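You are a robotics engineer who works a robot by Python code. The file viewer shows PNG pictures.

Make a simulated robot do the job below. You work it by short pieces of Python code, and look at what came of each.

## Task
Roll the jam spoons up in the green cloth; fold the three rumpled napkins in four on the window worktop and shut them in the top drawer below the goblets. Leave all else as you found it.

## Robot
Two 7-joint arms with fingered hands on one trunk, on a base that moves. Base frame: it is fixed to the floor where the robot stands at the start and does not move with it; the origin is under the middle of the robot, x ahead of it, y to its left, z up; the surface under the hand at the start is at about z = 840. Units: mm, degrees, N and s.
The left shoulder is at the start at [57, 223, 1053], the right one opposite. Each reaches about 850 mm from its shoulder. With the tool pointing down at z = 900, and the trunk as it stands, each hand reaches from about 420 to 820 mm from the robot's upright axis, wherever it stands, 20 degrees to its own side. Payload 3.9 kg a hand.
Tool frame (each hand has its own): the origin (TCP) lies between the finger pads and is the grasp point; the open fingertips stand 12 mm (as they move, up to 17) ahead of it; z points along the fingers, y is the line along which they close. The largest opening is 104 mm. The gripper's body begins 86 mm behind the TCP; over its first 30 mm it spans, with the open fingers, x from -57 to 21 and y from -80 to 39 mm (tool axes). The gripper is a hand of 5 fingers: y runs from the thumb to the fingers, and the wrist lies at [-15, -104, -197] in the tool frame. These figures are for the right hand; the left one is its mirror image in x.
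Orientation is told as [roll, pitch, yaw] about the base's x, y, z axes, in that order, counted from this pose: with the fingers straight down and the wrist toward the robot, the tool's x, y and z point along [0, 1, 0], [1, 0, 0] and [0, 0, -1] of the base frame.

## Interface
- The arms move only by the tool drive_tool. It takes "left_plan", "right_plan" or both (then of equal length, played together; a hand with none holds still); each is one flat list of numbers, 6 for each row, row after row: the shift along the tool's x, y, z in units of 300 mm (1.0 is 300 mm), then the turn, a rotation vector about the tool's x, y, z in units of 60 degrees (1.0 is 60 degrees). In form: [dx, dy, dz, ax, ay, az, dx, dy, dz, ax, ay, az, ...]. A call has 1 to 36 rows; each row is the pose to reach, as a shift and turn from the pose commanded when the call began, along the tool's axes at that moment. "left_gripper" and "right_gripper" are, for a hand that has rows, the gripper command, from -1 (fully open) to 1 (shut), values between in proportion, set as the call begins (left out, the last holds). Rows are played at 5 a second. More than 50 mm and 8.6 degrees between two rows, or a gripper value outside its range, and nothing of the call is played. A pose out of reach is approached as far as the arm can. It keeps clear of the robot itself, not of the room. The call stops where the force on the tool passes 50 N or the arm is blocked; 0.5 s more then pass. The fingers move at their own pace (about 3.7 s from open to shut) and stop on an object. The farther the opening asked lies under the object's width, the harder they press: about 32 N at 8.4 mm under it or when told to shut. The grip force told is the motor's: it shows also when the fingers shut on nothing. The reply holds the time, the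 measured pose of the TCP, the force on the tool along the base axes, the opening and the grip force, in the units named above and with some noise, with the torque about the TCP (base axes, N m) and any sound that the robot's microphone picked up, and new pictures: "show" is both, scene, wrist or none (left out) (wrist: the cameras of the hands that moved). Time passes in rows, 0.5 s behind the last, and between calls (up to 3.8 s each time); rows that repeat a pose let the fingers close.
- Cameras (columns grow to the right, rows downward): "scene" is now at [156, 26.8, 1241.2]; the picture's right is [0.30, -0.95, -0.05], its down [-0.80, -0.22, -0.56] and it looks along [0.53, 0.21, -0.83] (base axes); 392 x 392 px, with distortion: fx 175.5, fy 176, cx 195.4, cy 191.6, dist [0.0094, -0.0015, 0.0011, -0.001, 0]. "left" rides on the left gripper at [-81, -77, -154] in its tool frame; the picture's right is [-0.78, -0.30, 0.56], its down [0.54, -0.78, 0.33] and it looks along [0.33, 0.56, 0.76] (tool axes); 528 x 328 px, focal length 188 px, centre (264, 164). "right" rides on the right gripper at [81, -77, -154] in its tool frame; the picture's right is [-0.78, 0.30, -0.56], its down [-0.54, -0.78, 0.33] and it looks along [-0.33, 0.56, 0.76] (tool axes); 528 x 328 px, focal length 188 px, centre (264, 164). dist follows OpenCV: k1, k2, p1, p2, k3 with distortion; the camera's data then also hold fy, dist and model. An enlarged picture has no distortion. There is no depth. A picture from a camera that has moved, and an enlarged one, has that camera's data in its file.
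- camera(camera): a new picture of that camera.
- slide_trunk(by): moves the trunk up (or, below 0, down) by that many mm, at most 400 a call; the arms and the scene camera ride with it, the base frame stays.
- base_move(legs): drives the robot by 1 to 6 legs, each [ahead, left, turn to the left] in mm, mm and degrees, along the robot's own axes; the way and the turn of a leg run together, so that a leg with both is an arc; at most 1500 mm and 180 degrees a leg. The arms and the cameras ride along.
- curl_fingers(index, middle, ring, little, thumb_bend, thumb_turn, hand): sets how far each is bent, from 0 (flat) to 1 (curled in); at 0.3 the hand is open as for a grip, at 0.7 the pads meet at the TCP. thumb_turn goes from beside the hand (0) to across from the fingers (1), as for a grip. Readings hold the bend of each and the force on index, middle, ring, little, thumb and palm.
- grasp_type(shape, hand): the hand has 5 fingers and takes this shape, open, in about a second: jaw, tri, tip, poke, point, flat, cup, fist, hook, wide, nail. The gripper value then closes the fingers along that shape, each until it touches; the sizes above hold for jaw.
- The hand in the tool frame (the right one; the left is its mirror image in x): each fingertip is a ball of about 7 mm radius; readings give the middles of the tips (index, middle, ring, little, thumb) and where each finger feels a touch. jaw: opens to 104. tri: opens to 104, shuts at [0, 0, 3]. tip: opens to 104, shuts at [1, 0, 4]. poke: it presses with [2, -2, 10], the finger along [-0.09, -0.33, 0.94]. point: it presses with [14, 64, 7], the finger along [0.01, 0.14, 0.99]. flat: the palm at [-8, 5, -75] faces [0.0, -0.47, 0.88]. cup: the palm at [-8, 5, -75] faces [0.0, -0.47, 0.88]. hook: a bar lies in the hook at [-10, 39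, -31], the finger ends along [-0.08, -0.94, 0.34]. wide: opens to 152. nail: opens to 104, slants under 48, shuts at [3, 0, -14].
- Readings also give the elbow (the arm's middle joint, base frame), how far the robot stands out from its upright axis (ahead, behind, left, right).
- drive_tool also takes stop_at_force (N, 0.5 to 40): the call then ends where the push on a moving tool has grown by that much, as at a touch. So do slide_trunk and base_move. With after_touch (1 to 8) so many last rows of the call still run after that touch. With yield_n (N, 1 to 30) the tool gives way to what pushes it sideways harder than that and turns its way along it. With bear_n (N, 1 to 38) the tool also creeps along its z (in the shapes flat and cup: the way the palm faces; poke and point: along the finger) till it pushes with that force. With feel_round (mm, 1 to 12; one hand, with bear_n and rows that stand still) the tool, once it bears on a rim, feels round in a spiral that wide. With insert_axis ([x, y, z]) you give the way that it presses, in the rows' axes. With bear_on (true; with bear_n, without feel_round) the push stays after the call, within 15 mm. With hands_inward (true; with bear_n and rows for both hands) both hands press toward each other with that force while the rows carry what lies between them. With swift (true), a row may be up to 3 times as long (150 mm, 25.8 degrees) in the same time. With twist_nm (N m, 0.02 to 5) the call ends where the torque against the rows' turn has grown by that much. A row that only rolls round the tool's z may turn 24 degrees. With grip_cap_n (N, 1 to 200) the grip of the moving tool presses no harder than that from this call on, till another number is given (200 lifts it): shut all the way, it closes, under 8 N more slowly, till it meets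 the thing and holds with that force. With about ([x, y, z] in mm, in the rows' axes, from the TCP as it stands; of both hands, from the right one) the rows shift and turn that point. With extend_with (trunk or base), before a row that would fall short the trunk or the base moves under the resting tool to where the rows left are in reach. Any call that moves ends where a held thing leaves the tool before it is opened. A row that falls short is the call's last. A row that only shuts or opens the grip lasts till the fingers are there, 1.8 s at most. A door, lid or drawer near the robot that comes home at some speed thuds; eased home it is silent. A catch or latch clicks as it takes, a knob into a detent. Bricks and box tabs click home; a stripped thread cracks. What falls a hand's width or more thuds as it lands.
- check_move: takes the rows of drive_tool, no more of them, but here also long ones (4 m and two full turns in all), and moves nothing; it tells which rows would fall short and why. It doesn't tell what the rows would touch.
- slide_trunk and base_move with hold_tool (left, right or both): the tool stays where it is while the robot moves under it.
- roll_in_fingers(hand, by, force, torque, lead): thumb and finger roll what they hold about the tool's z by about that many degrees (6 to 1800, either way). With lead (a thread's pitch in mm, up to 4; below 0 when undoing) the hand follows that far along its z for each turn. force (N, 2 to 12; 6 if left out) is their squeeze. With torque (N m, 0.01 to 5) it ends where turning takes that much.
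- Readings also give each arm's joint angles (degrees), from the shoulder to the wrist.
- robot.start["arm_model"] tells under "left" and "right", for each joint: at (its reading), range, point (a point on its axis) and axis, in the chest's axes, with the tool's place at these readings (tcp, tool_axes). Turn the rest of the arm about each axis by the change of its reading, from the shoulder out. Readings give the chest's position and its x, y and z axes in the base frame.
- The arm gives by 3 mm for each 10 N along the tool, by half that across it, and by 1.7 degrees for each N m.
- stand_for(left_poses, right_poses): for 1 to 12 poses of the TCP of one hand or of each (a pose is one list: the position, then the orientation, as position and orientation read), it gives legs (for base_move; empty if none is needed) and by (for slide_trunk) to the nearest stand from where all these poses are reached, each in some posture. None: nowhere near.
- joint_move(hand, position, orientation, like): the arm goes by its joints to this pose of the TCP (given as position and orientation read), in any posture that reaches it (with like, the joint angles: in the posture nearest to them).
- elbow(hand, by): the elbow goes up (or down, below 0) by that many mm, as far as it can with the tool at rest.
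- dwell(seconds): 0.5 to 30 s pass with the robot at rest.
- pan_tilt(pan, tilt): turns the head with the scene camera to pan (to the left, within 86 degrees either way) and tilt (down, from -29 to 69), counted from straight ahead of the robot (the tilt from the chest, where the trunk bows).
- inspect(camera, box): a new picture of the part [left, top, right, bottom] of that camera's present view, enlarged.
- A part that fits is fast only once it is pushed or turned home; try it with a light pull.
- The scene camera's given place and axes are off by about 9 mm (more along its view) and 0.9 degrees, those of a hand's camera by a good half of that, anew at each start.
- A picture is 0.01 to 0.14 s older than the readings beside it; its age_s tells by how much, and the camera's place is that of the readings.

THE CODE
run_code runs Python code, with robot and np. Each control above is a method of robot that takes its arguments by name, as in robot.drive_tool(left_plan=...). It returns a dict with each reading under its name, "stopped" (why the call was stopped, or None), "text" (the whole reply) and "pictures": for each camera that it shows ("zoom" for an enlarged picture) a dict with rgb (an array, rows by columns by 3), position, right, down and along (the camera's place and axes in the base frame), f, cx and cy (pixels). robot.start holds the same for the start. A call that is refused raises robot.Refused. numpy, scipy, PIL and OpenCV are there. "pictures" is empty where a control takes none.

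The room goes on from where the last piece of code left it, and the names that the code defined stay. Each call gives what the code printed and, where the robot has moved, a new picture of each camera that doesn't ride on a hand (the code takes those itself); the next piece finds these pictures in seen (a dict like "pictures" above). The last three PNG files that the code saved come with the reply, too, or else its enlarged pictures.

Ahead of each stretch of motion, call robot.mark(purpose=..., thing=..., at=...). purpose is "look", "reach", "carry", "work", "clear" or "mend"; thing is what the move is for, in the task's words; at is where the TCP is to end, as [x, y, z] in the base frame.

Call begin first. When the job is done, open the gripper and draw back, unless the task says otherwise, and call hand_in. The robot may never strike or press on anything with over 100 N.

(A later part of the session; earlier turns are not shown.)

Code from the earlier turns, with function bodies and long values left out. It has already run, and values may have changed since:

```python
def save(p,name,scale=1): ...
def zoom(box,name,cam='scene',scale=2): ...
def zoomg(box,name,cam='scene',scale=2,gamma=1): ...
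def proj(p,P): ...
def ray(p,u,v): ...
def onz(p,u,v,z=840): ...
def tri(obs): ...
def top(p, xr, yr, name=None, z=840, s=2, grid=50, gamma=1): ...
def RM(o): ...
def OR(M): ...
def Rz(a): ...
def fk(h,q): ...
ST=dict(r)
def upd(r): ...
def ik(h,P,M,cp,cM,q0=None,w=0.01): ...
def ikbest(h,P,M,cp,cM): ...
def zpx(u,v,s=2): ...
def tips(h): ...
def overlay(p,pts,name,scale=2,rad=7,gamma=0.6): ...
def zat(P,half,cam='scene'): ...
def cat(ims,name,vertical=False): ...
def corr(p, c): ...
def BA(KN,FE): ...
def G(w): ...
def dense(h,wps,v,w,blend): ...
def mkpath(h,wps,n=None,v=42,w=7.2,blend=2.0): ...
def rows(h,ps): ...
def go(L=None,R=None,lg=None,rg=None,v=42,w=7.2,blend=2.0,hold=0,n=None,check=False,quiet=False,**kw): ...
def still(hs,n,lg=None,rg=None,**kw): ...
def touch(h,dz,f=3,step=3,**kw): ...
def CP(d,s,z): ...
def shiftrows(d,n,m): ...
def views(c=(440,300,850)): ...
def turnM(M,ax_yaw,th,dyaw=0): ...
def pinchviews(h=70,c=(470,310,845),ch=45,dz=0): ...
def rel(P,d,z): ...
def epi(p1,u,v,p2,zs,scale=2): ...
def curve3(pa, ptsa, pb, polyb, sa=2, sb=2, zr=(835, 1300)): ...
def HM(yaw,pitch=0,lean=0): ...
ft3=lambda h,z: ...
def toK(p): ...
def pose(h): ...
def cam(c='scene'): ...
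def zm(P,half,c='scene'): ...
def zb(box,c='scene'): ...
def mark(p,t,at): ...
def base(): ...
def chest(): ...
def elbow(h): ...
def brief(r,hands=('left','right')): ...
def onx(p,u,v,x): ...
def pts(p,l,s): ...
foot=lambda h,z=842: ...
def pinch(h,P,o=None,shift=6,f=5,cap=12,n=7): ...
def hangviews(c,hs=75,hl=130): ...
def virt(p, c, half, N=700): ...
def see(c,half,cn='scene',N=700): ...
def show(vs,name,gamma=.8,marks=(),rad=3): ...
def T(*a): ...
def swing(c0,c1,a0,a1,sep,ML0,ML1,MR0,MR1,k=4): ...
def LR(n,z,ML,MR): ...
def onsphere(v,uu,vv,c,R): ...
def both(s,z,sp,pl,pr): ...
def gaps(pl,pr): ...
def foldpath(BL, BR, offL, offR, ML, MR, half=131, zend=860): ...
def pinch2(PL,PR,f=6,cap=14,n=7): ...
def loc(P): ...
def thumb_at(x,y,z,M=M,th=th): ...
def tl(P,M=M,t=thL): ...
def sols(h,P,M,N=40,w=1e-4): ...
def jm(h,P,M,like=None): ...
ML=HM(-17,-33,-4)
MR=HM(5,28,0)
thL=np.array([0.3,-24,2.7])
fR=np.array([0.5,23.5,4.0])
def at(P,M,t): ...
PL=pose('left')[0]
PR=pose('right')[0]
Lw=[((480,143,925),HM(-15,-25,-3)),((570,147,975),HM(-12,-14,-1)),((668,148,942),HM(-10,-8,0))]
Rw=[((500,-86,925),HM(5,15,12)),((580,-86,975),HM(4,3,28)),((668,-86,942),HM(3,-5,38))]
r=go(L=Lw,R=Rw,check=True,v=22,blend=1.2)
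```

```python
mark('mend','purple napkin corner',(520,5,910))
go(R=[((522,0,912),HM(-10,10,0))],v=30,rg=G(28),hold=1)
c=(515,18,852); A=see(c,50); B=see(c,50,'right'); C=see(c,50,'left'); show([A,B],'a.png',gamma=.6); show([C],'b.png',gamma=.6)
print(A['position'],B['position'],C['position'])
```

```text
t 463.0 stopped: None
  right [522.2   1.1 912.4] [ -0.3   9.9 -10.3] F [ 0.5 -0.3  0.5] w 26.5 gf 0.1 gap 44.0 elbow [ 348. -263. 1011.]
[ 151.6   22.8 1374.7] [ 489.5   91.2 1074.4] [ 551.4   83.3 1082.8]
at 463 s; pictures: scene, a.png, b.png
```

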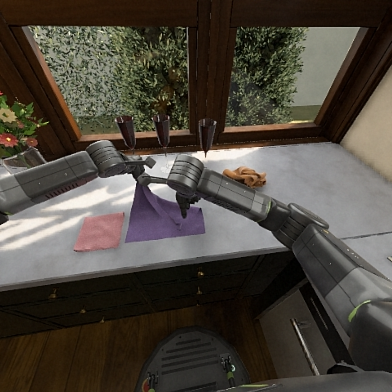

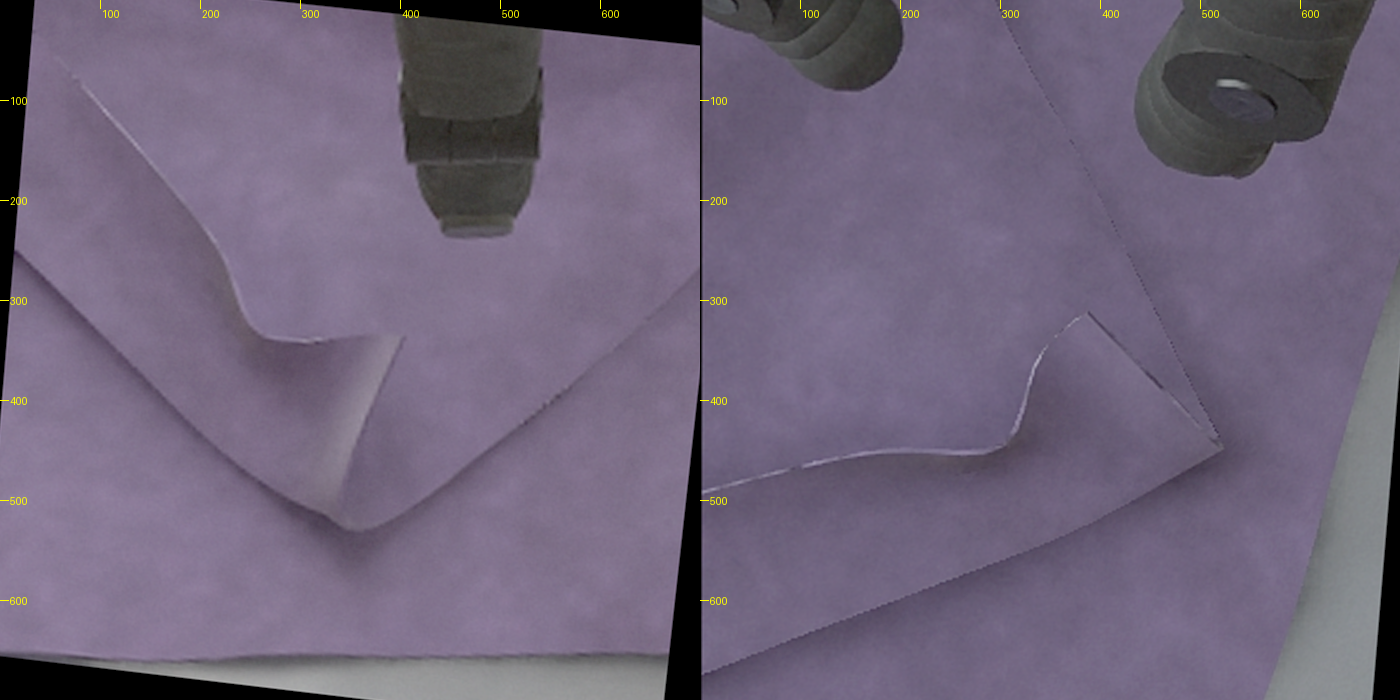

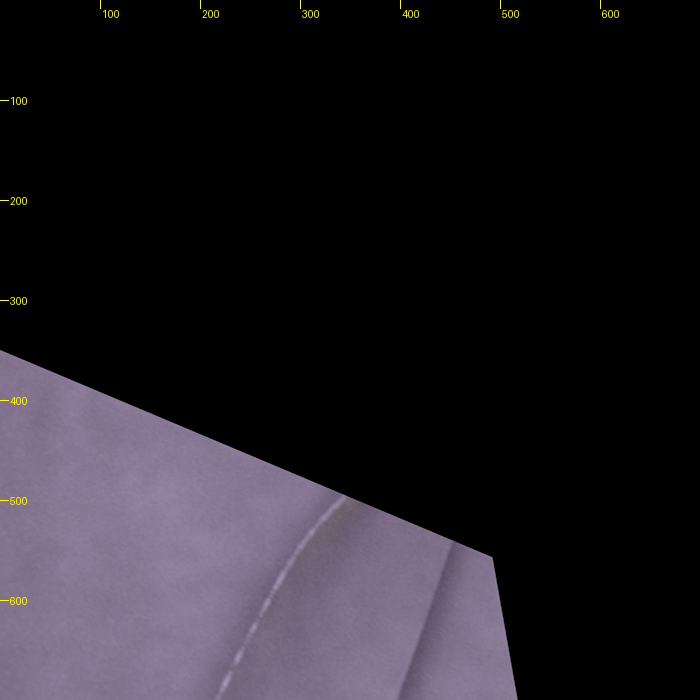

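```python
print('tip',T((A,405,337),(B,387,312)),'fold',T((A,340,510),(B,523,448)))
for q in curve3(A,[(360,338),(310,342),(262,335),(238,295),(215,235),(150,160),(80,80)],B,[(387,312),(345,350),(328,390),(315,430),(295,451),(200,451),(100,467),(0,493)],1,1,(835,890)): print('held',q)
for q in curve3(A,[(385,380),(362,430),(345,480)],B,[(387,312),(450,378),(523,448)],1,1,(835,890)): print('side',q)
for q in curve3(A,[(300,505),(200,432),(100,335)],B,[(523,448),(380,528),(200,597),(0,675)],1,1,(835,890)): print('crease',q)
```

```text
tip (array([512. ,  11.4, 857.8]), array([1.5, 1.5])) fold (array([488. ,  21.3, 850. ]), array([1.9, 1.9]))
held (array([513.1,  16.5, 857.6]), np.float64(0.4))
held (array([515.6,  23.6, 853.2]), np.float64(0.7))
held (array([515.3,  30.4, 855.4]), np.float64(0.0))
held (array([513.8,  33.6, 867.3]), np.float64(0.5))
held (array([512. ,  36.4, 884. ]), np.float64(0.6))
held (array([524.7,  45.4, 884.4]), np.float64(11.8))
held (array([538.5,  55.4, 884.9]), np.float64(0.4))
side (array([508.7,  13. , 853.4]), np.float64(0.6))
side (array([501.5,  16.4, 851.5]), np.float64(0.9))
side (array([494.8,  18.9, 848.8]), np.float64(0.7))
crease (array([488.4,  25.2, 852.4]), np.float64(0.3))
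crease (array([500.5,  39.2, 852.8]), np.float64(0.5))
crease (array([515.9,  53.5, 854.9]), np.float64(0.6))
at 463 s; pictures: none, as the robot has not moved
```

```python
MR=HM(-35,12,0); fR=np.array([0.5,21.5,4.0]); yh=np.array([np.cos(np.radians(-35)),np.sin(np.radians(-35)),0])
F0=np.array([526,13,852.5]); 
Rw=[(at(F0+[0,0,22],MR,fR),MR),(at(F0,MR,fR),MR),(at(F0-12*yh,MR,fR),MR)]
r=go(R=Rw,check=True,v=[15,8,6],blend=0.8)
if 'every row' in r['text']:
    mark('mend','purple napkin corner',Rw[-1][0])
    go(R=Rw,v=[15,8,6],blend=0.8,hold=1)
    mk=list(tips('right')[[0,1,4]]); print(np.round(mk))
    c=(502,27,854); A=see(c,45); B=see(c,45,'right'); show([A,B],'a.png',gamma=.6,marks=mk)
```

```text
9 rows; every row is in reach
right fingertips at the last pose, as now bent (base frame): [[-102.0, 510.0, 853.0], [-87.0, 503.0, 853.0], [-79.0, 482.0, 917.0], [-68.0, 477.0, 923.0], [-113.0, 469.0, 863.0]]
t 465.2 stopped: None
  right [499.5  31.6 860.9] [  0.   12.3 -34.7] F [ 0.5 -0.4  0.3] w 26.5 gf 0.0 gap 44.0 elbow [ 373. -242. 1054.]
[[520.  27. 853.]
 [511.  14. 852.]
 [481.  44. 863.]]
at 465 s; pictures: scene, a.png
```

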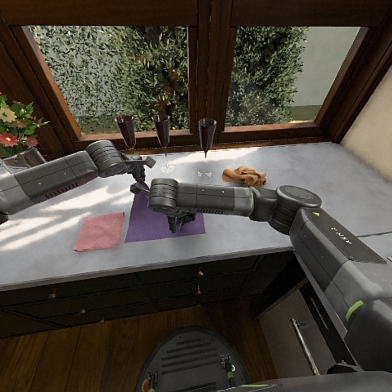

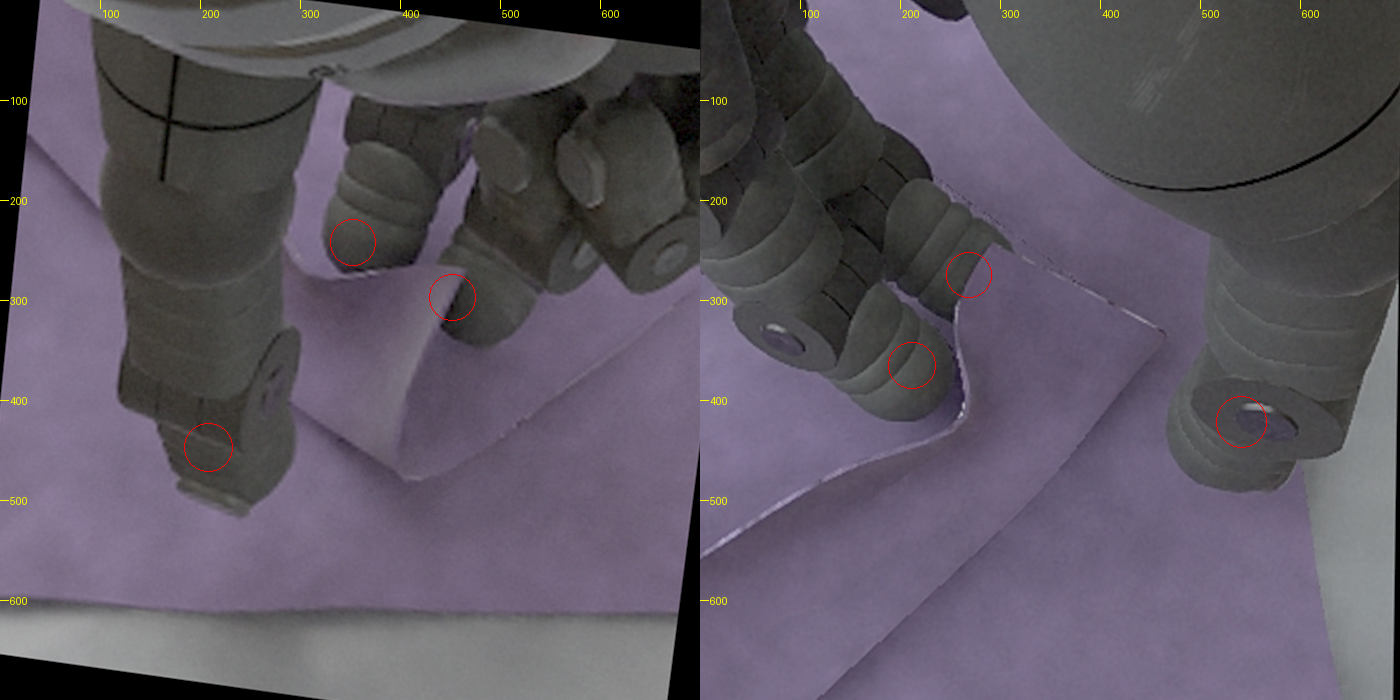

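```python
PR=pose('right')[0]; xh=np.array([-yh[1],yh[0],0])
go(R=[(PR-5*yh+1*xh+[0,0,-2],None)],n=4,hold=4,rg=1,grip_cap_n=10)
print(ST['right_fingertips'])
c=(495,33,856); A=see(c,45); B=see(c,45,'right'); show([A,B],'a.png',gamma=.6)
```

```text
t 467.3 stopped: None
  right [495.5  34.7 859.5] [  0.   12.3 -34.7] F [ 0.5 -0.2  0.3] w 0.0 gf 9.9 gap 10.0 elbow [ 377. -242. 1065.]
[[9.9, -0.2, 3.1], [-7.6, 1.8, 6.0], [-25.5, -7.0, -58.3], [-36.2, -8.1, -63.5], [1.1, -4.9, 3.1]]
at 467 s; pictures: scene, a.png
```

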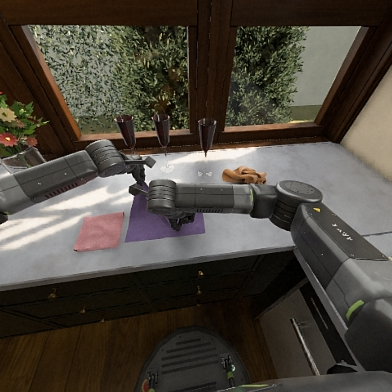

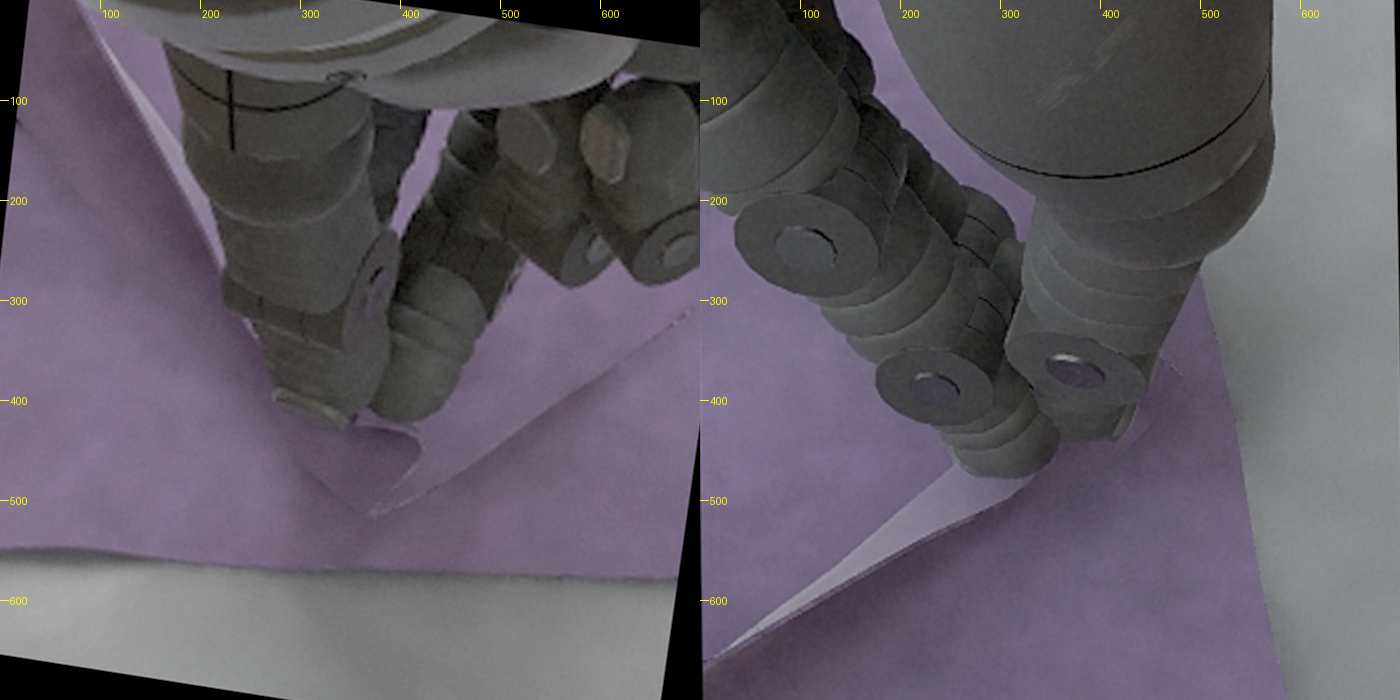

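```python
PR=pose('right')[0]
go(R=[(PR+[8,-8,25],None)],v=8,hold=1)
print(ST['right_fingertips'])
c=(500,28,868); A=see(c,50); B=see(c,50,'right'); show([A,B],'a.png',gamma=.6)
```

```text
t 469.1 stopped: None
  right [503.6  26.9 883.7] [  0.   12.3 -34.8] F [ 0.4 -0.2  0.4] w 0.0 gf 10.1 gap 10.0 elbow [ 383. -249. 1093.]
[[9.9, -0.2, 3.1], [-7.6, 1.8, 6.0], [-24.7, -4.6, -64.8], [-37.1, -6.4, -70.8], [1.1, -4.9, 3.1]]
at 469 s; pictures: scene, a.png
```

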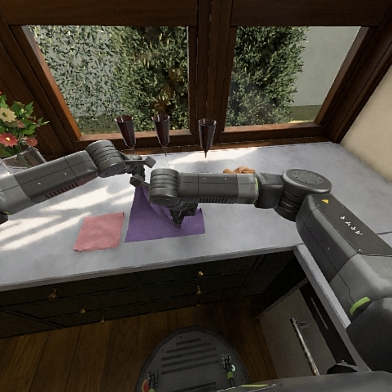

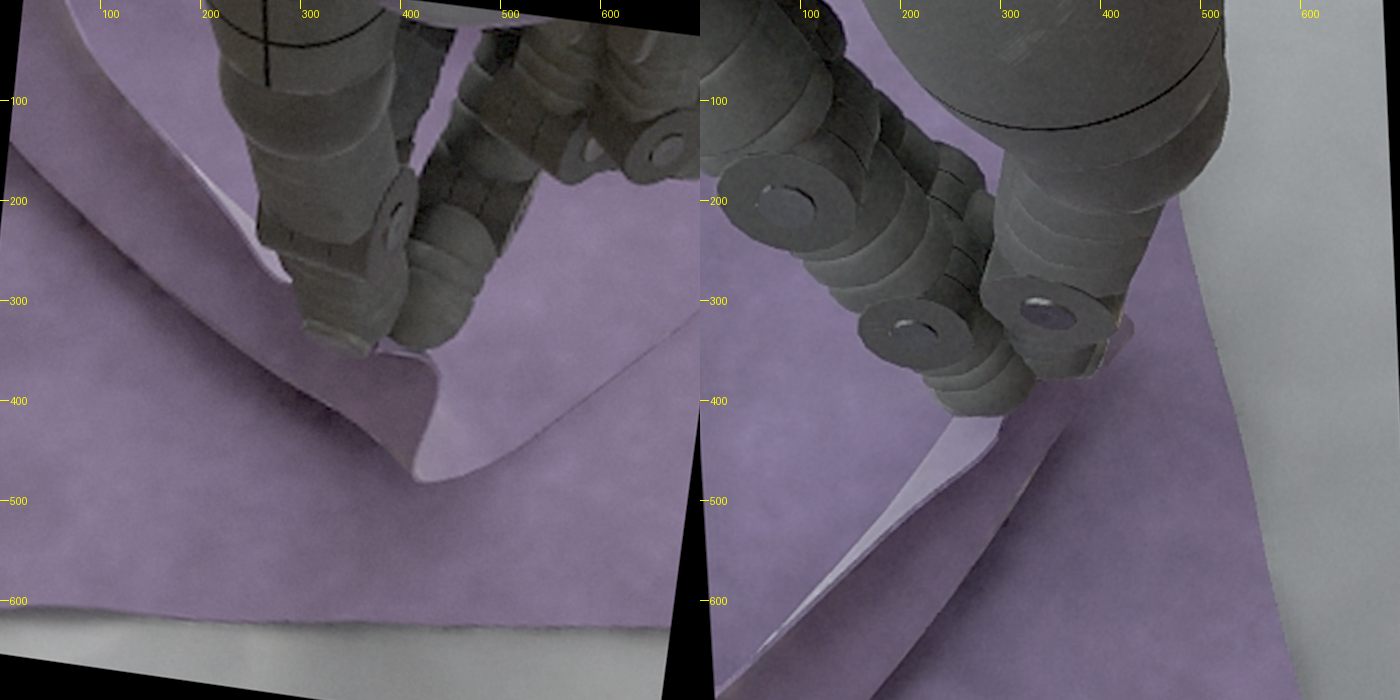

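```python
Rw=[((560,-25,950),HM(-22,8,4)),((665,-58,945),HM(-8,0,12))]
Lw=[((668,165,942),HM(-10,-8,0)),((662,182,938),HM(-10,-8,0))]
r=go(L=Lw,R=Rw,check=True,v=18,blend=1.5)
if 'every row' in r['text']:
    mark('mend','purple napkin',Rw[-1][0])
    go(L=Lw,R=Rw,v=18,blend=1.5,hold=1); print(ST['right_fingertips'])
    S=zm((560,65,870),95); top(S,(400,780),(-130,250),'a.png',s=2.1,z=842,gamma=.7)
    A=see((610,62,890),170); C=see((620,62,900),150,'right'); show([A,C],'b.png',gamma=.7)
```

```text
14 rows; every row is in reach
left fingertips at the last pose, as now bent (base frame): [[-267.0, 631.0, 935.0], [-283.0, 633.0, 934.0], [-302.0, 616.0, 1002.0], [-314.0, 614.0, 1008.0], [-279.0, 623.0, 934.0]]
right fingertips at the last pose, as now bent (base frame): [[-50.0, 666.0, 945.0], [-34.0, 668.0, 938.0], [-1.0, 661.0, 1004.0], [11.0, 660.0, 1006.0], [-41.0, 661.0, 943.0]]
t 472.6 stopped: None
  left [662.4 182.1 938.3] [ 0.2 -8.  -9.9] F [-0.2 -0.7  0.3] w 0.0 gf 10.2 gap 14.5 elbow [ 340.  451. 1129.]
  right [664.2 -58.2 945.7] [11.6 -0.1 -8.2] F [ 0.2 -0.   0.1] w 0.0 gf 2.8 gap 11.3 elbow [ 358. -331. 1117.]
[[8.4, 0.5, 3.4], [-9.3, 3.3, 3.7], [-25.5, -6.3, -57.2], [-37.1, -8.0, -63.4], [-0.9, -5.9, 3.6]]
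at 473 s; pictures: scene, a.png, b.png
```

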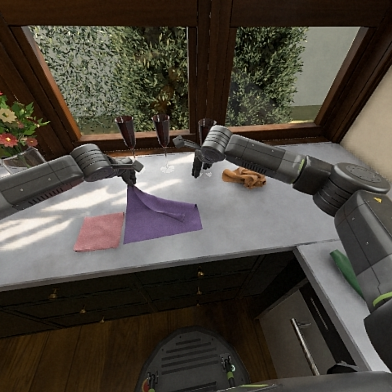

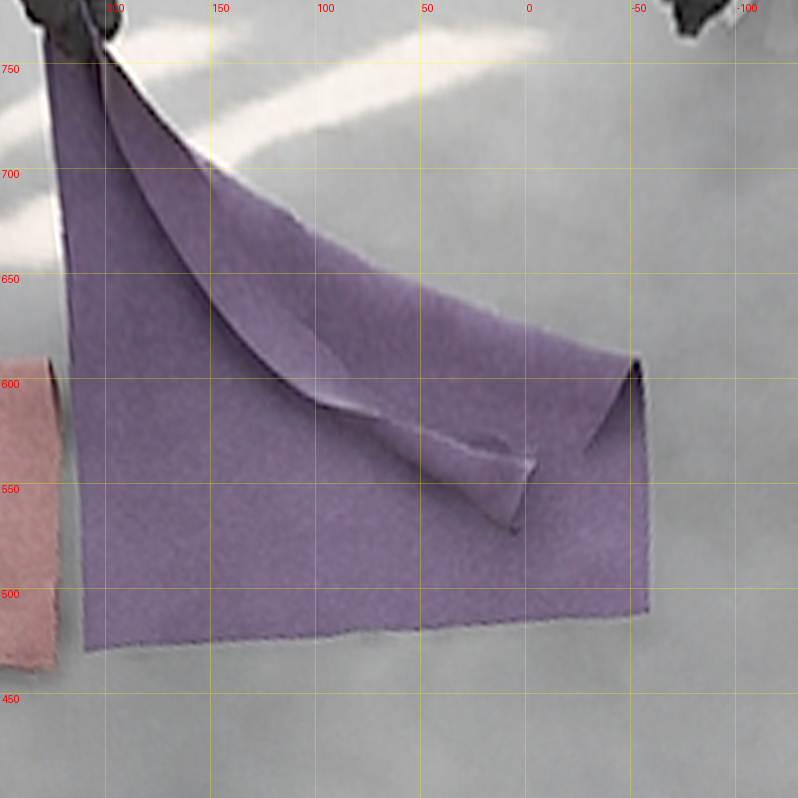

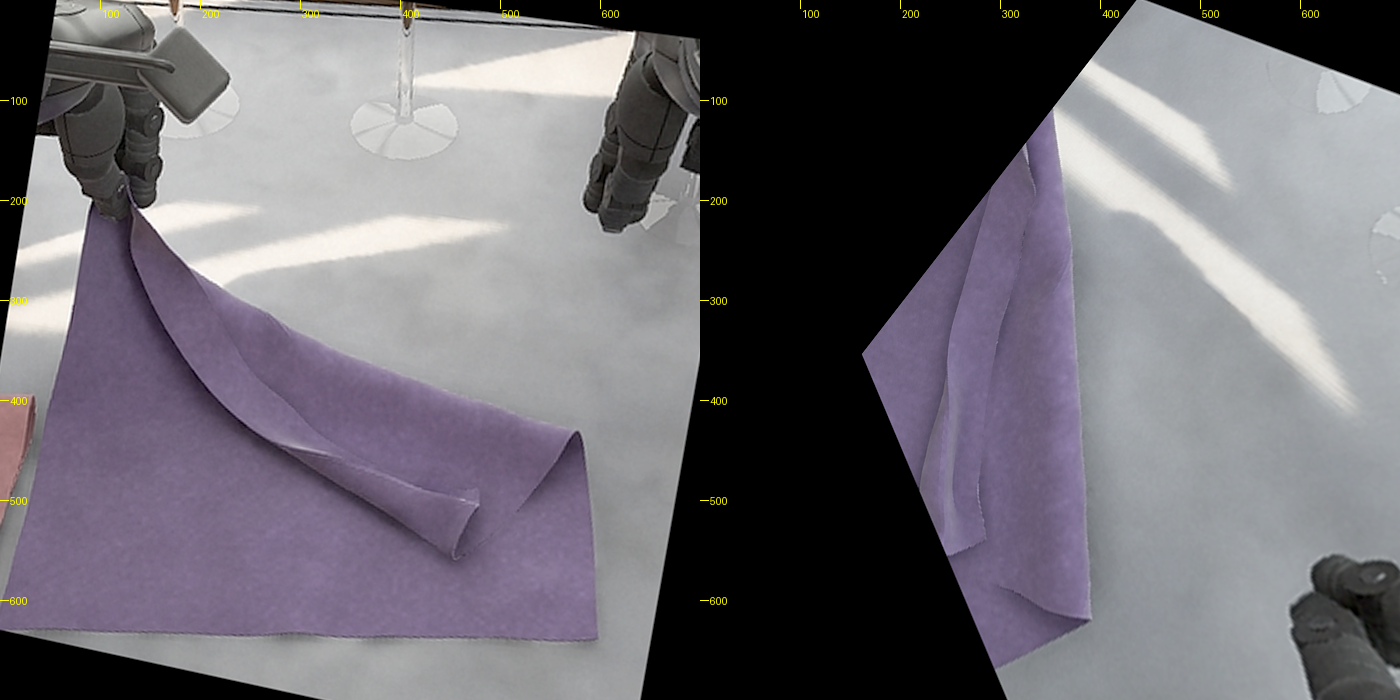

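```python
mark('mend','purple napkin corner',(548,-8,915))
go(R=[((552,-12,915),HM(-12,0,6))],v=28,rg=G(34),hold=2)
c=(542,10,855); A=see(c,50); B=see(c,50,'right'); C=see(c,50,'left'); show([A,B],'a.png',gamma=.6); show([C],'b.png',gamma=.6)
print(A['position'],B['position'],C['position'])
```

```text
t 475.6 stopped: None
  right [552.3 -12.1 915.4] [  6.3  -0.2 -11.9] F [ 0.5 -0.2  0.2] w 34.0 gf 0.1 gap 49.2 elbow [ 361. -319. 1106.]
[ 151.7   22.8 1374.3] [ 491.3   66.9 1074.9] [ 545.5  115.9 1078.2]
at 476 s; pictures: scene, a.png, b.png
```

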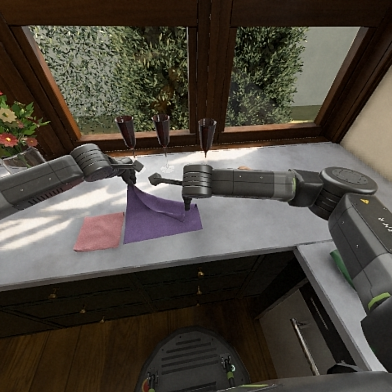

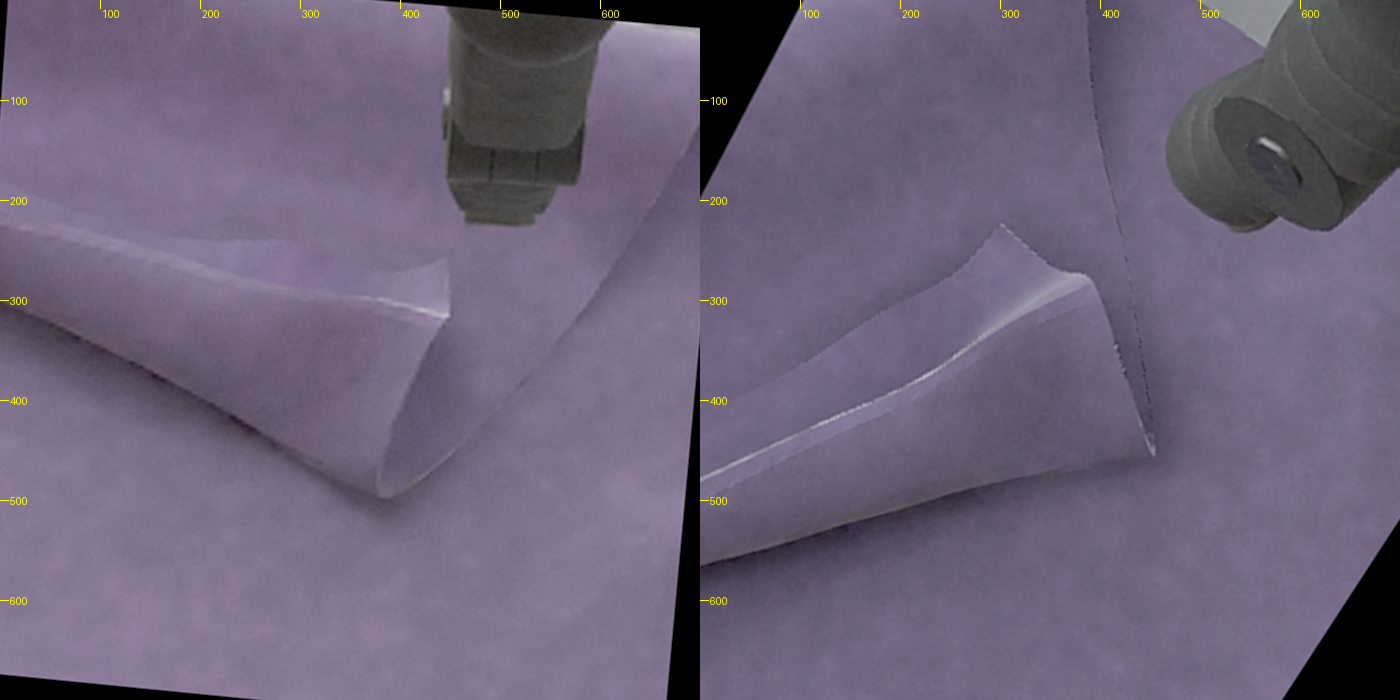

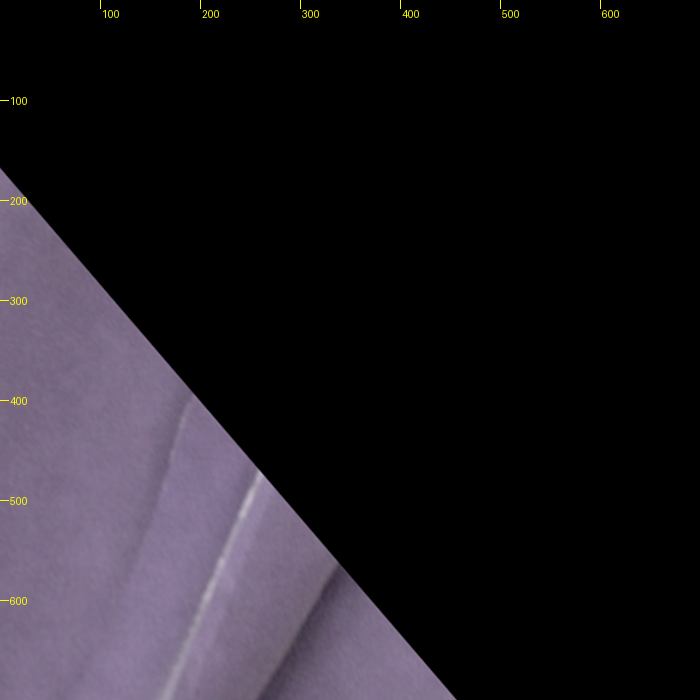

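```python
print('tip',T((A,447,257),(B,300,224)),'crest',T((A,448,318),(B,385,275)),'fold',T((A,383,492),(B,455,455)))
for q in curve3(A,[(370,300),(280,283),(150,252),(50,228)],B,[(385,275),(300,318),(220,383),(100,433),(0,480)],1,1,(835,890)): print('crest',q)
for q in curve3(A,[(400,272),(330,255),(290,241),(200,240)],B,[(300,224),(255,274),(180,308),(110,355),(0,410)],1,1,(835,890)): print('held',q)
for q in curve3(A,[(300,450),(200,398),(100,348)],B,[(455,455),(300,480),(150,525),(0,567)],1,1,(835,890)): print('fold',q)
```

```text
tip (array([564. ,  -3.8, 846.2]), array([1.6, 1.6])) crest (array([546.5,  -3.3, 854.8]), array([1.3, 1.3])) fold (array([522.6,   7.6, 845.5]), array([1.9, 1.9]))
crest (array([547.1,   6.9, 859.9]), np.float64(0.9))
crest (array([550. ,  19.7, 860.6]), np.float64(0.7))
crest (array([555.9,  38.2, 861. ]), np.float64(1.2))
crest (array([562.3,  52.7, 859.1]), np.float64(0.8))
held (array([563.3,   1.9, 845.4]), np.float64(0.7))
held (array([562.2,  12.2, 851.2]), np.float64(0.5))
held (array([564. ,  18. , 852.5]), np.float64(0.7))
held (array([570.2,  31.2, 845.4]), np.float64(0.6))
fold (array([525.8,  17.5, 853.2]), np.float64(0.6))
fold (array([537.4,  31.5, 850.5]), np.float64(0.7))
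fold (array([545.3,  45.7, 852.5]), np.float64(0.5))
at 476 s; pictures: none, as the robot has not moved
```

```python
MR=HM(-18,0,0)
mark('mend','purple napkin corner',(547,11,857))
go(R=[((547,11,880),MR),((547,11,857),MR)],v=[14,8],blend=1,quiet=True)
r=still(['right'],7,rg=1,grip_cap_n=12)
print(ST['right_fingertips'])
c=(546,10,858); A=see(c,45); B=see(c,45,'right'); show([A,B],'a.png',gamma=.6)
```

```text
t 480.7 stopped: None
  right [546.5  10.9 857.4] [ -0.1   0.3 -17.8] F [ 0.4 -0.4  2.2] w 0.0 gf 11.3 gap 13.2 elbow [ 376. -267. 1082.]
[[9.4, 0.1, 2.7], [-11.3, -3.2, 2.5], [-25.1, -5.0, -65.7], [-35.9, -5.6, -69.7], [-1.7, -7.0, 3.3]]
at 481 s; pictures: scene, a.png
```

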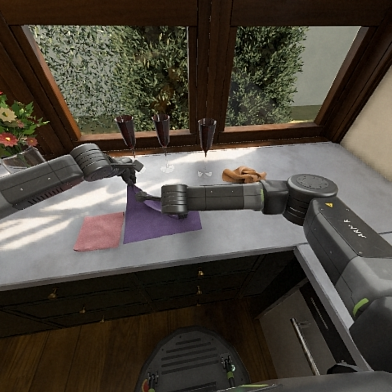

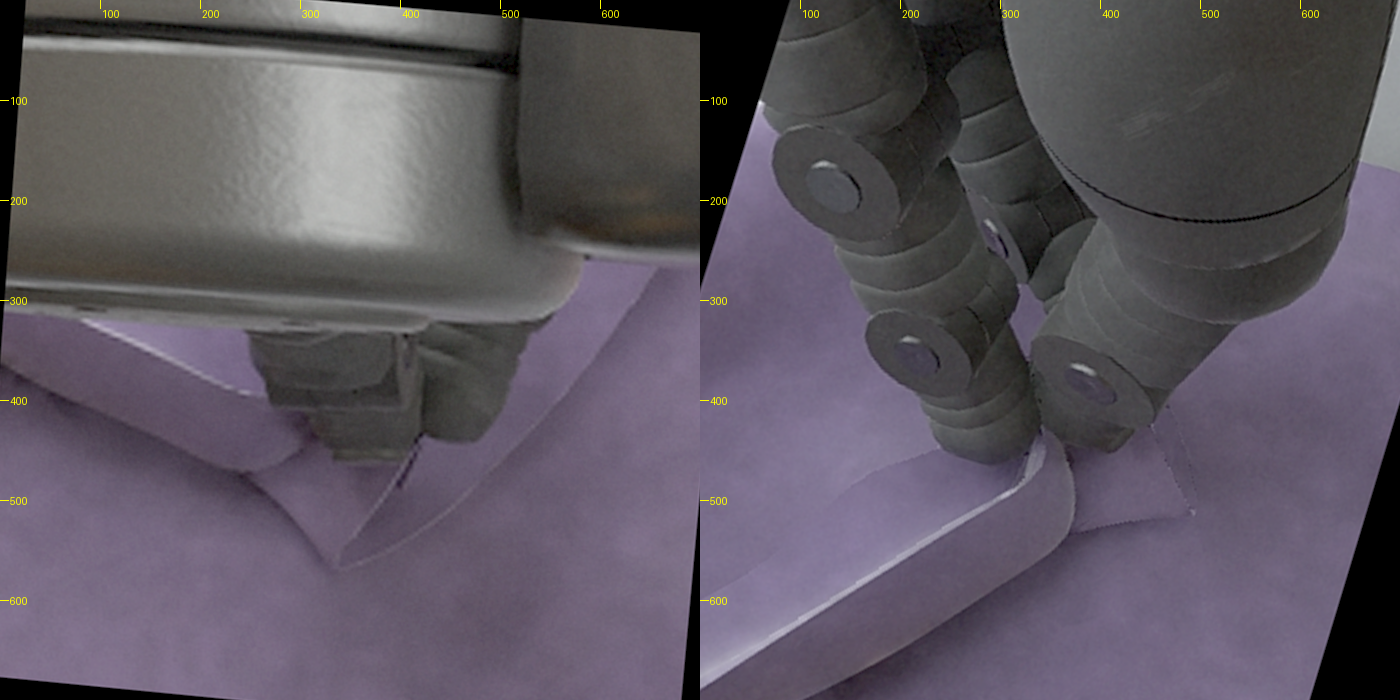

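```python
import inspect as _i
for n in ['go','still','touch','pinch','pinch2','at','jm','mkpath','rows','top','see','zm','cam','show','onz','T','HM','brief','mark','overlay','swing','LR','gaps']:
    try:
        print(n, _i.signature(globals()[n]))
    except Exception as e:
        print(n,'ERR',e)
print(pose('left'),pose('right'))
p=cam('scene')
top(p,(420,860),(-420,400),'a.png',1.2,842,0.8)
```

```text
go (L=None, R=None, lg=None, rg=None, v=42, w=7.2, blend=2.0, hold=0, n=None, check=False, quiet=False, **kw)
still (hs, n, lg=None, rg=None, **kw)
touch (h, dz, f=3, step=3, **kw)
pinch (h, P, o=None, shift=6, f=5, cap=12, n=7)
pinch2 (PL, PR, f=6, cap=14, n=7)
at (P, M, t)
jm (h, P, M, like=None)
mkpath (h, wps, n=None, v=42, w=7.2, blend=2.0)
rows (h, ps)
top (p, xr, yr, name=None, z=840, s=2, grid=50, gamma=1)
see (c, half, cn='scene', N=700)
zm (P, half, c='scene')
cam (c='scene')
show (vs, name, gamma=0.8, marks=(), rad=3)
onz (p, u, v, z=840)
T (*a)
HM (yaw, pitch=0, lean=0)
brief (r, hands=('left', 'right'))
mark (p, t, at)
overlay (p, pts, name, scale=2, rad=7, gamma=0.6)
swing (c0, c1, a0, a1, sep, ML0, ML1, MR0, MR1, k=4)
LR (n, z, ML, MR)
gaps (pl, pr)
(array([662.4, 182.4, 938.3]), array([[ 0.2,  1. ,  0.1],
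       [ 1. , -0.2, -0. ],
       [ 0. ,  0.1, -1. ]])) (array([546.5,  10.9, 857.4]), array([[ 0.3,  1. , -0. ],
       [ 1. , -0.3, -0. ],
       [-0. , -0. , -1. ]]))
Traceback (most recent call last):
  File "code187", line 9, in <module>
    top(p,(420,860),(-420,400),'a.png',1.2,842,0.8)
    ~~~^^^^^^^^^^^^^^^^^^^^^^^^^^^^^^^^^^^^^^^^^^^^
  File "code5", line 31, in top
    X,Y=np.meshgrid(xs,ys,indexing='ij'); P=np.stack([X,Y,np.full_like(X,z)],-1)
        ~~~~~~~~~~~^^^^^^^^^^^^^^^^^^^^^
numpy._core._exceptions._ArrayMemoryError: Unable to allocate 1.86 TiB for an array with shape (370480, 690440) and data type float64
at 481 s; pictures: none, as the robot has not moved
```

```python
p=cam('scene')
v=see([580,60,850],230)
l=cam('left'); r_=cam('right')
show([v],'a.png')
show([l,r_],'b.png')
np.set_printoptions(precision=2,suppress=True)
print(tips('left'),tips('right'))
```

```text
[[ 663.42  172.99  935.11]
 [ 668.15  187.9   933.84]
 [ 654.34  208.85 1001.67]
 [ 654.1   220.44 1007.46]
 [ 656.89  185.9   934.14]] [[549.41  19.81 854.68]
 [539.94   1.11 854.94]
 [534.38 -11.48 923.17]
 [530.53 -21.58 927.19]
 [539.25  11.41 854.14]]
at 481 s; pictures: a.png, b.png
```

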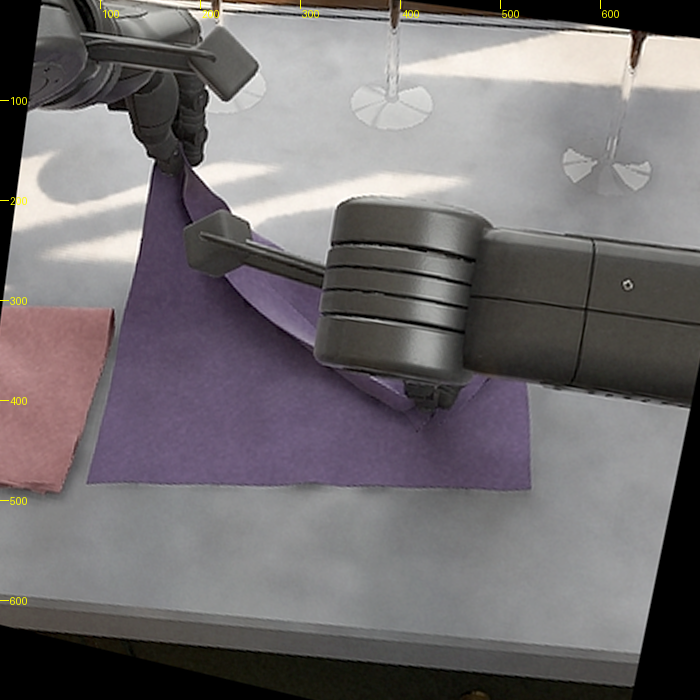

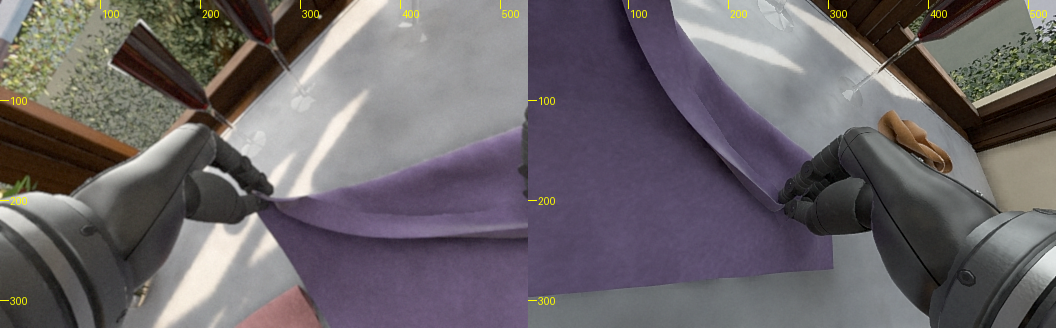

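```python
mark('mend','purple napkin',[662,-48,938])
R=[(np.array([556,0,880.]),HM(-16,-2,0)),(np.array([605,-32,915.]),HM(-10,-5,0)),(np.array([660,-48,938.]),HM(-4,-8,0))]
print(go(R=R,v=24,check=True))
```

```text
9 rows; every row is in reach
right fingertips at the last pose, as now bent (base frame): [[-57.0, 660.0, 935.0], [-36.0, 658.0, 934.0], [-22.0, 648.0, 1001.0], [-10.0, 647.0, 1006.0], [-46.0, 653.0, 934.0]]
{'stopped': None, 'text': 'every row is in reach\nright fingertips at the last pose, as now bent (base frame): [[-57.0, 660.0, 935.0], [-36.0, 658.0, 934.0], [-22.0, 648.0, 1001.0], [-10.0, 647.0, 1006.0], [-46.0, 653.0, 934.0]]', 'every row is in reach': '', 'right fingertips at the last pose, as now bent (base frame)': [[-57.0, 660.0, 935.0], [-36.0, 658.0, 934.0], [-22.0, 648.0, 1001.0], [-10.0, 647.0, 1006.0], [-46.0, 653.0, 934.0]], 'pictures': {}}
at 481 s; pictures: scene
```

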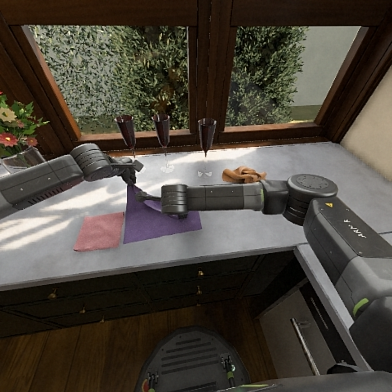

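```python
r=go(R=R,v=24)
v=see([590,60,860],230)
l=cam('left'); r_=cam('right')
show([v],'a.png')
show([l,r_],'b.png')
```

```text
t 483.2 stopped: None
  right [660.15 -48.15 938.2 ] [-0.2 -8.  -4.4] F [ 0.3  -0.04  0.2 ] w 0.0 gf 3.2 gap 12.2 elbow [ 368. -311. 1129.]
at 483 s; pictures: scene, a.png, b.png
```

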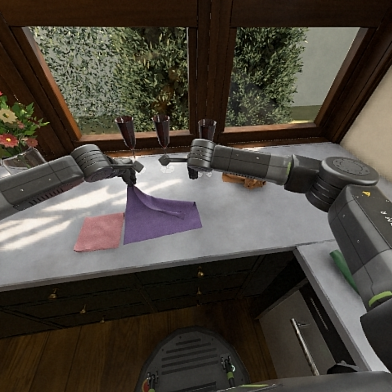

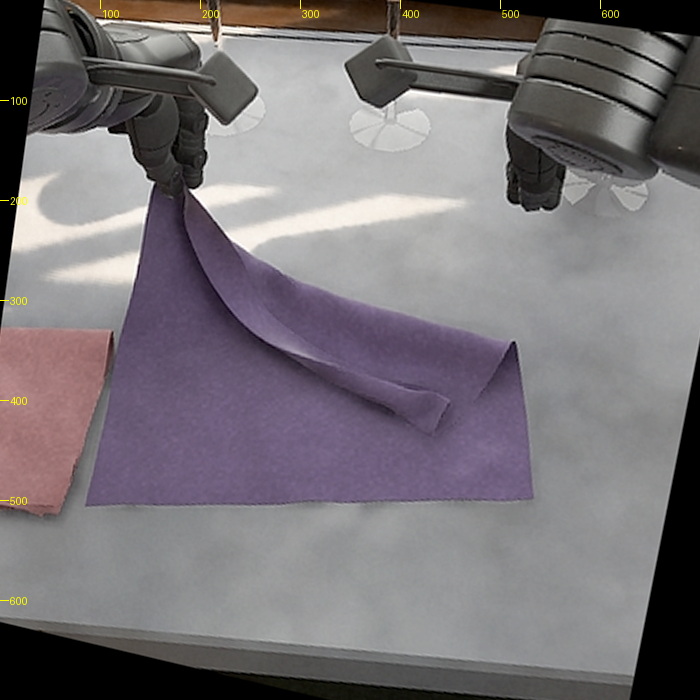

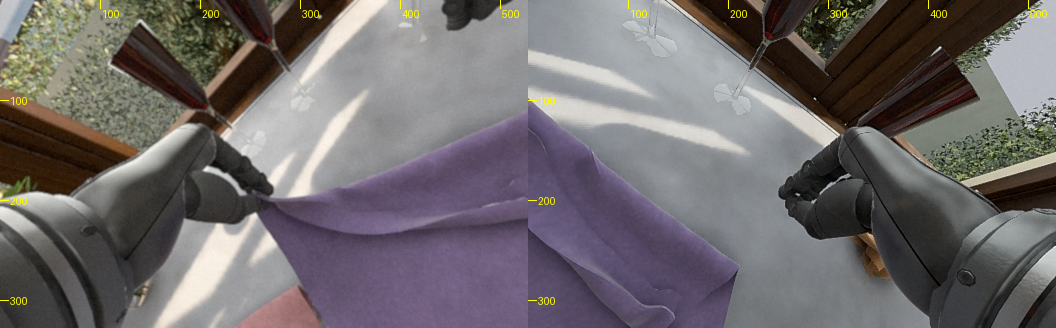

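```python
A=see([550,10,850],70)
B=see([550,10,850],70,'right')
C=see([550,10,850],70,'left')
show([A],'a.png',0.6); show([B],'b.png',0.6); show([C],'c.png',0.6)
```

```text
at 483 s; pictures: a.png, b.png, c.png
```

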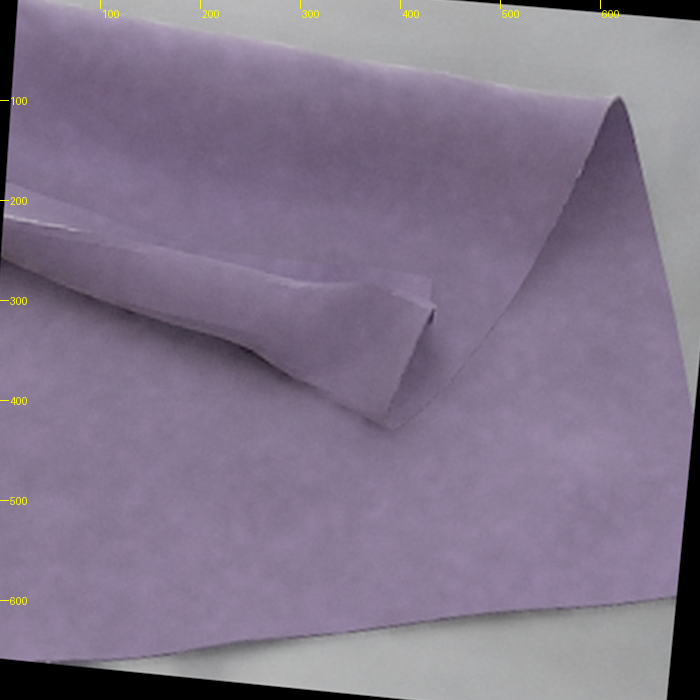

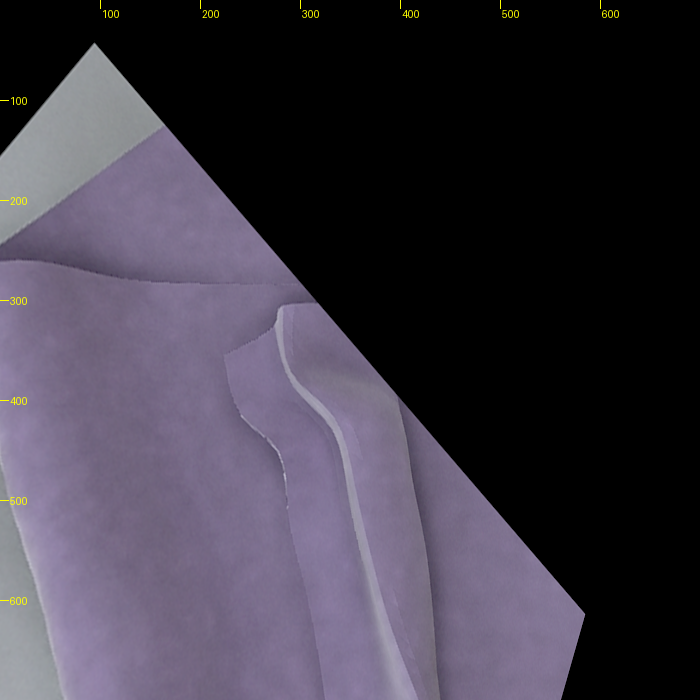

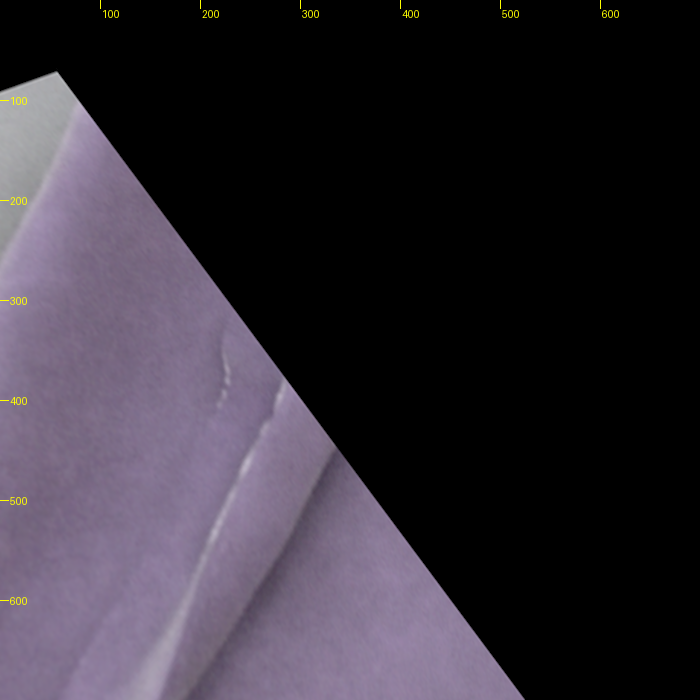

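```python
print('crest end',T((A,435,305),(B,281,307)))
print('tip',T((A,432,278),(B,224,355)))
print('hem fold pt',onz(A,395,428,844),onz(A,385,415,846))
print('fold',T((A,618,98),(B,5,255)))
print('kink',T((A,360,283),(B,292,385)))
print('crest2',T((A,295,285),(B,340,440)))
for z in (844,850,856,862):
    print(z,onz(A,435,305,z),onz(B,281,307,z),'|',onz(A,432,278,z),onz(B,224,355,z))
for q in [(395,428),(460,365),(520,283),(580,175),(618,98)]: print(q,onz(A,*q,845))
for q in [(385,415),(250,347),(100,305),(5,258)]: print('hemfold',q,onz(A,*q,846))
print(A['position'] if 'position' in A else A.keys())
```

```text
crest end (array([557.16,  -5.76, 853.91]), array([1.7, 1.7]))
tip (array([571.8 ,  -5.94, 844.11]), array([1.8, 1.8]))
hem fold pt [534.69   1.45 844.  ] [536.49   3.38 846.  ]
fold (array([596.63, -42.57, 868.  ]), array([4.4, 4.4]))
kink (array([563.78,   8.75, 853.52]), array([1.3, 1.3]))
crest2 (array([562.01,  22.5 , 855.69]), array([2., 2.]))
844 [565.4   -7.98 844.  ] [556.28  -6.08 844.  ] | [572.45  -7.7  844.  ] [571.5   -4.16 844.  ]
850 [560.73  -7.63 850.  ] [556.65  -4.86 850.  ] | [567.7   -7.35 850.  ] [571.48  -2.99 850.  ]
856 [556.06  -7.28 856.  ] [557.03  -3.64 856.  ] | [562.95  -7.01 856.  ] [571.46  -1.83 856.  ]
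862 [551.38  -6.94 862.  ] [557.4   -2.43 862.  ] | [558.2   -6.66 862.  ] [571.45  -0.66 862.  ]
(395, 428) [533.97   1.49 845.  ]
(460, 365) [549.17 -12.22 845.  ]
(520, 283) [569.78 -25.61 845.  ]
(580, 175) [598.28 -40.06 845.  ]
(618, 98) [619.56 -49.8  845.  ]
hemfold (385, 415) [536.49   3.38 846.  ]
hemfold (250, 347) [554.31  29.94 846.  ]
hemfold (100, 305) [566.03  60.31 846.  ]
hemfold (5, 258) [578.93  80.03 846.  ]
[ 151.61   22.77 1375.52]
at 483 s; pictures: none, as the robot has not moved
```

```python
print(B['position'])
for nm,z,qs in [('free',845,[(224,355),(230,390),(240,415),(262,432),(280,455),(287,500),(300,580)]),('crest',854,[(281,307),(279,335),(292,385),(325,415),(342,450),(352,510),(370,590)]),('hemfold',846,[(397,400),(410,460),(425,540),(437,640)])]:
    print(nm,[list(onz(B,*q,z).round(1)[:2]) for q in qs])
for nm,z,qs in [('free',845,[(432,278),(380,272),(300,262),(260,258)]),('crest',854,[(435,305),(400,293),(360,283),(295,285),(200,258),(100,235)]),('hemfold',846,[(385,415),(320,383),(250,347),(100,305)])]:
    print(nm,[list(onz(A,*q,z).round(1)[:2]) for q in qs])
for w in (10,14,18,24): print(w,G(w))
```

```text
[ 570.89   41.31 1077.61]
free [[np.float64(571.5), np.float64(-4.0)], [np.float64(574.4), np.float64(2.8)], [np.float64(575.4), np.float64(8.2)], [np.float64(573.6), np.float64(13.6)], [np.float64(573.1), np.float64(19.5)], [np.float64(576.9), np.float64(27.8)], [np.float64(583.3), np.float64(42.3)]]
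crest [[np.float64(556.9), np.float64(-4.1)], [np.float64(560.3), np.float64(0.4)], [np.float64(563.6), np.float64(10.2)], [np.float64(561.5), np.float64(18.7)], [np.float64(562.5), np.float64(26.2)], [np.float64(567.3), np.float64(36.8)], [np.float64(572.8), np.float64(51.2)]]
hemfold [[np.float64(547.4), np.float64(23.4)], [np.float64(552.0), np.float64(34.8)], [np.float64(558.4), np.float64(49.6)], [np.float64(567.3), np.float64(66.8)]]
free [[np.float64(571.7), np.float64(-7.6)], [np.float64(573.6), np.float64(3.0)], [np.float64(576.7), np.float64(19.3)], [np.float64(578.1), np.float64(27.6)]]
crest [[np.float64(557.6), np.float64(-7.4)], [np.float64(560.9), np.float64(-0.5)], [np.float64(563.7), np.float64(7.4)], [np.float64(563.6), np.float64(20.5)], [np.float64(571.2), np.float64(39.6)], [np.float64(577.9), np.float64(60.0)]]
hemfold [[np.float64(536.5), np.float64(3.4)], [np.float64(544.8), np.float64(16.1)], [np.float64(554.3), np.float64(29.9)], [np.float64(566.0), np.float64(60.3)]]
10 0.8076923076923077
14 0.7307692307692308
18 0.6538461538461539
24 0.5384615384615384
at 483 s; pictures: none, as the robot has not moved
```

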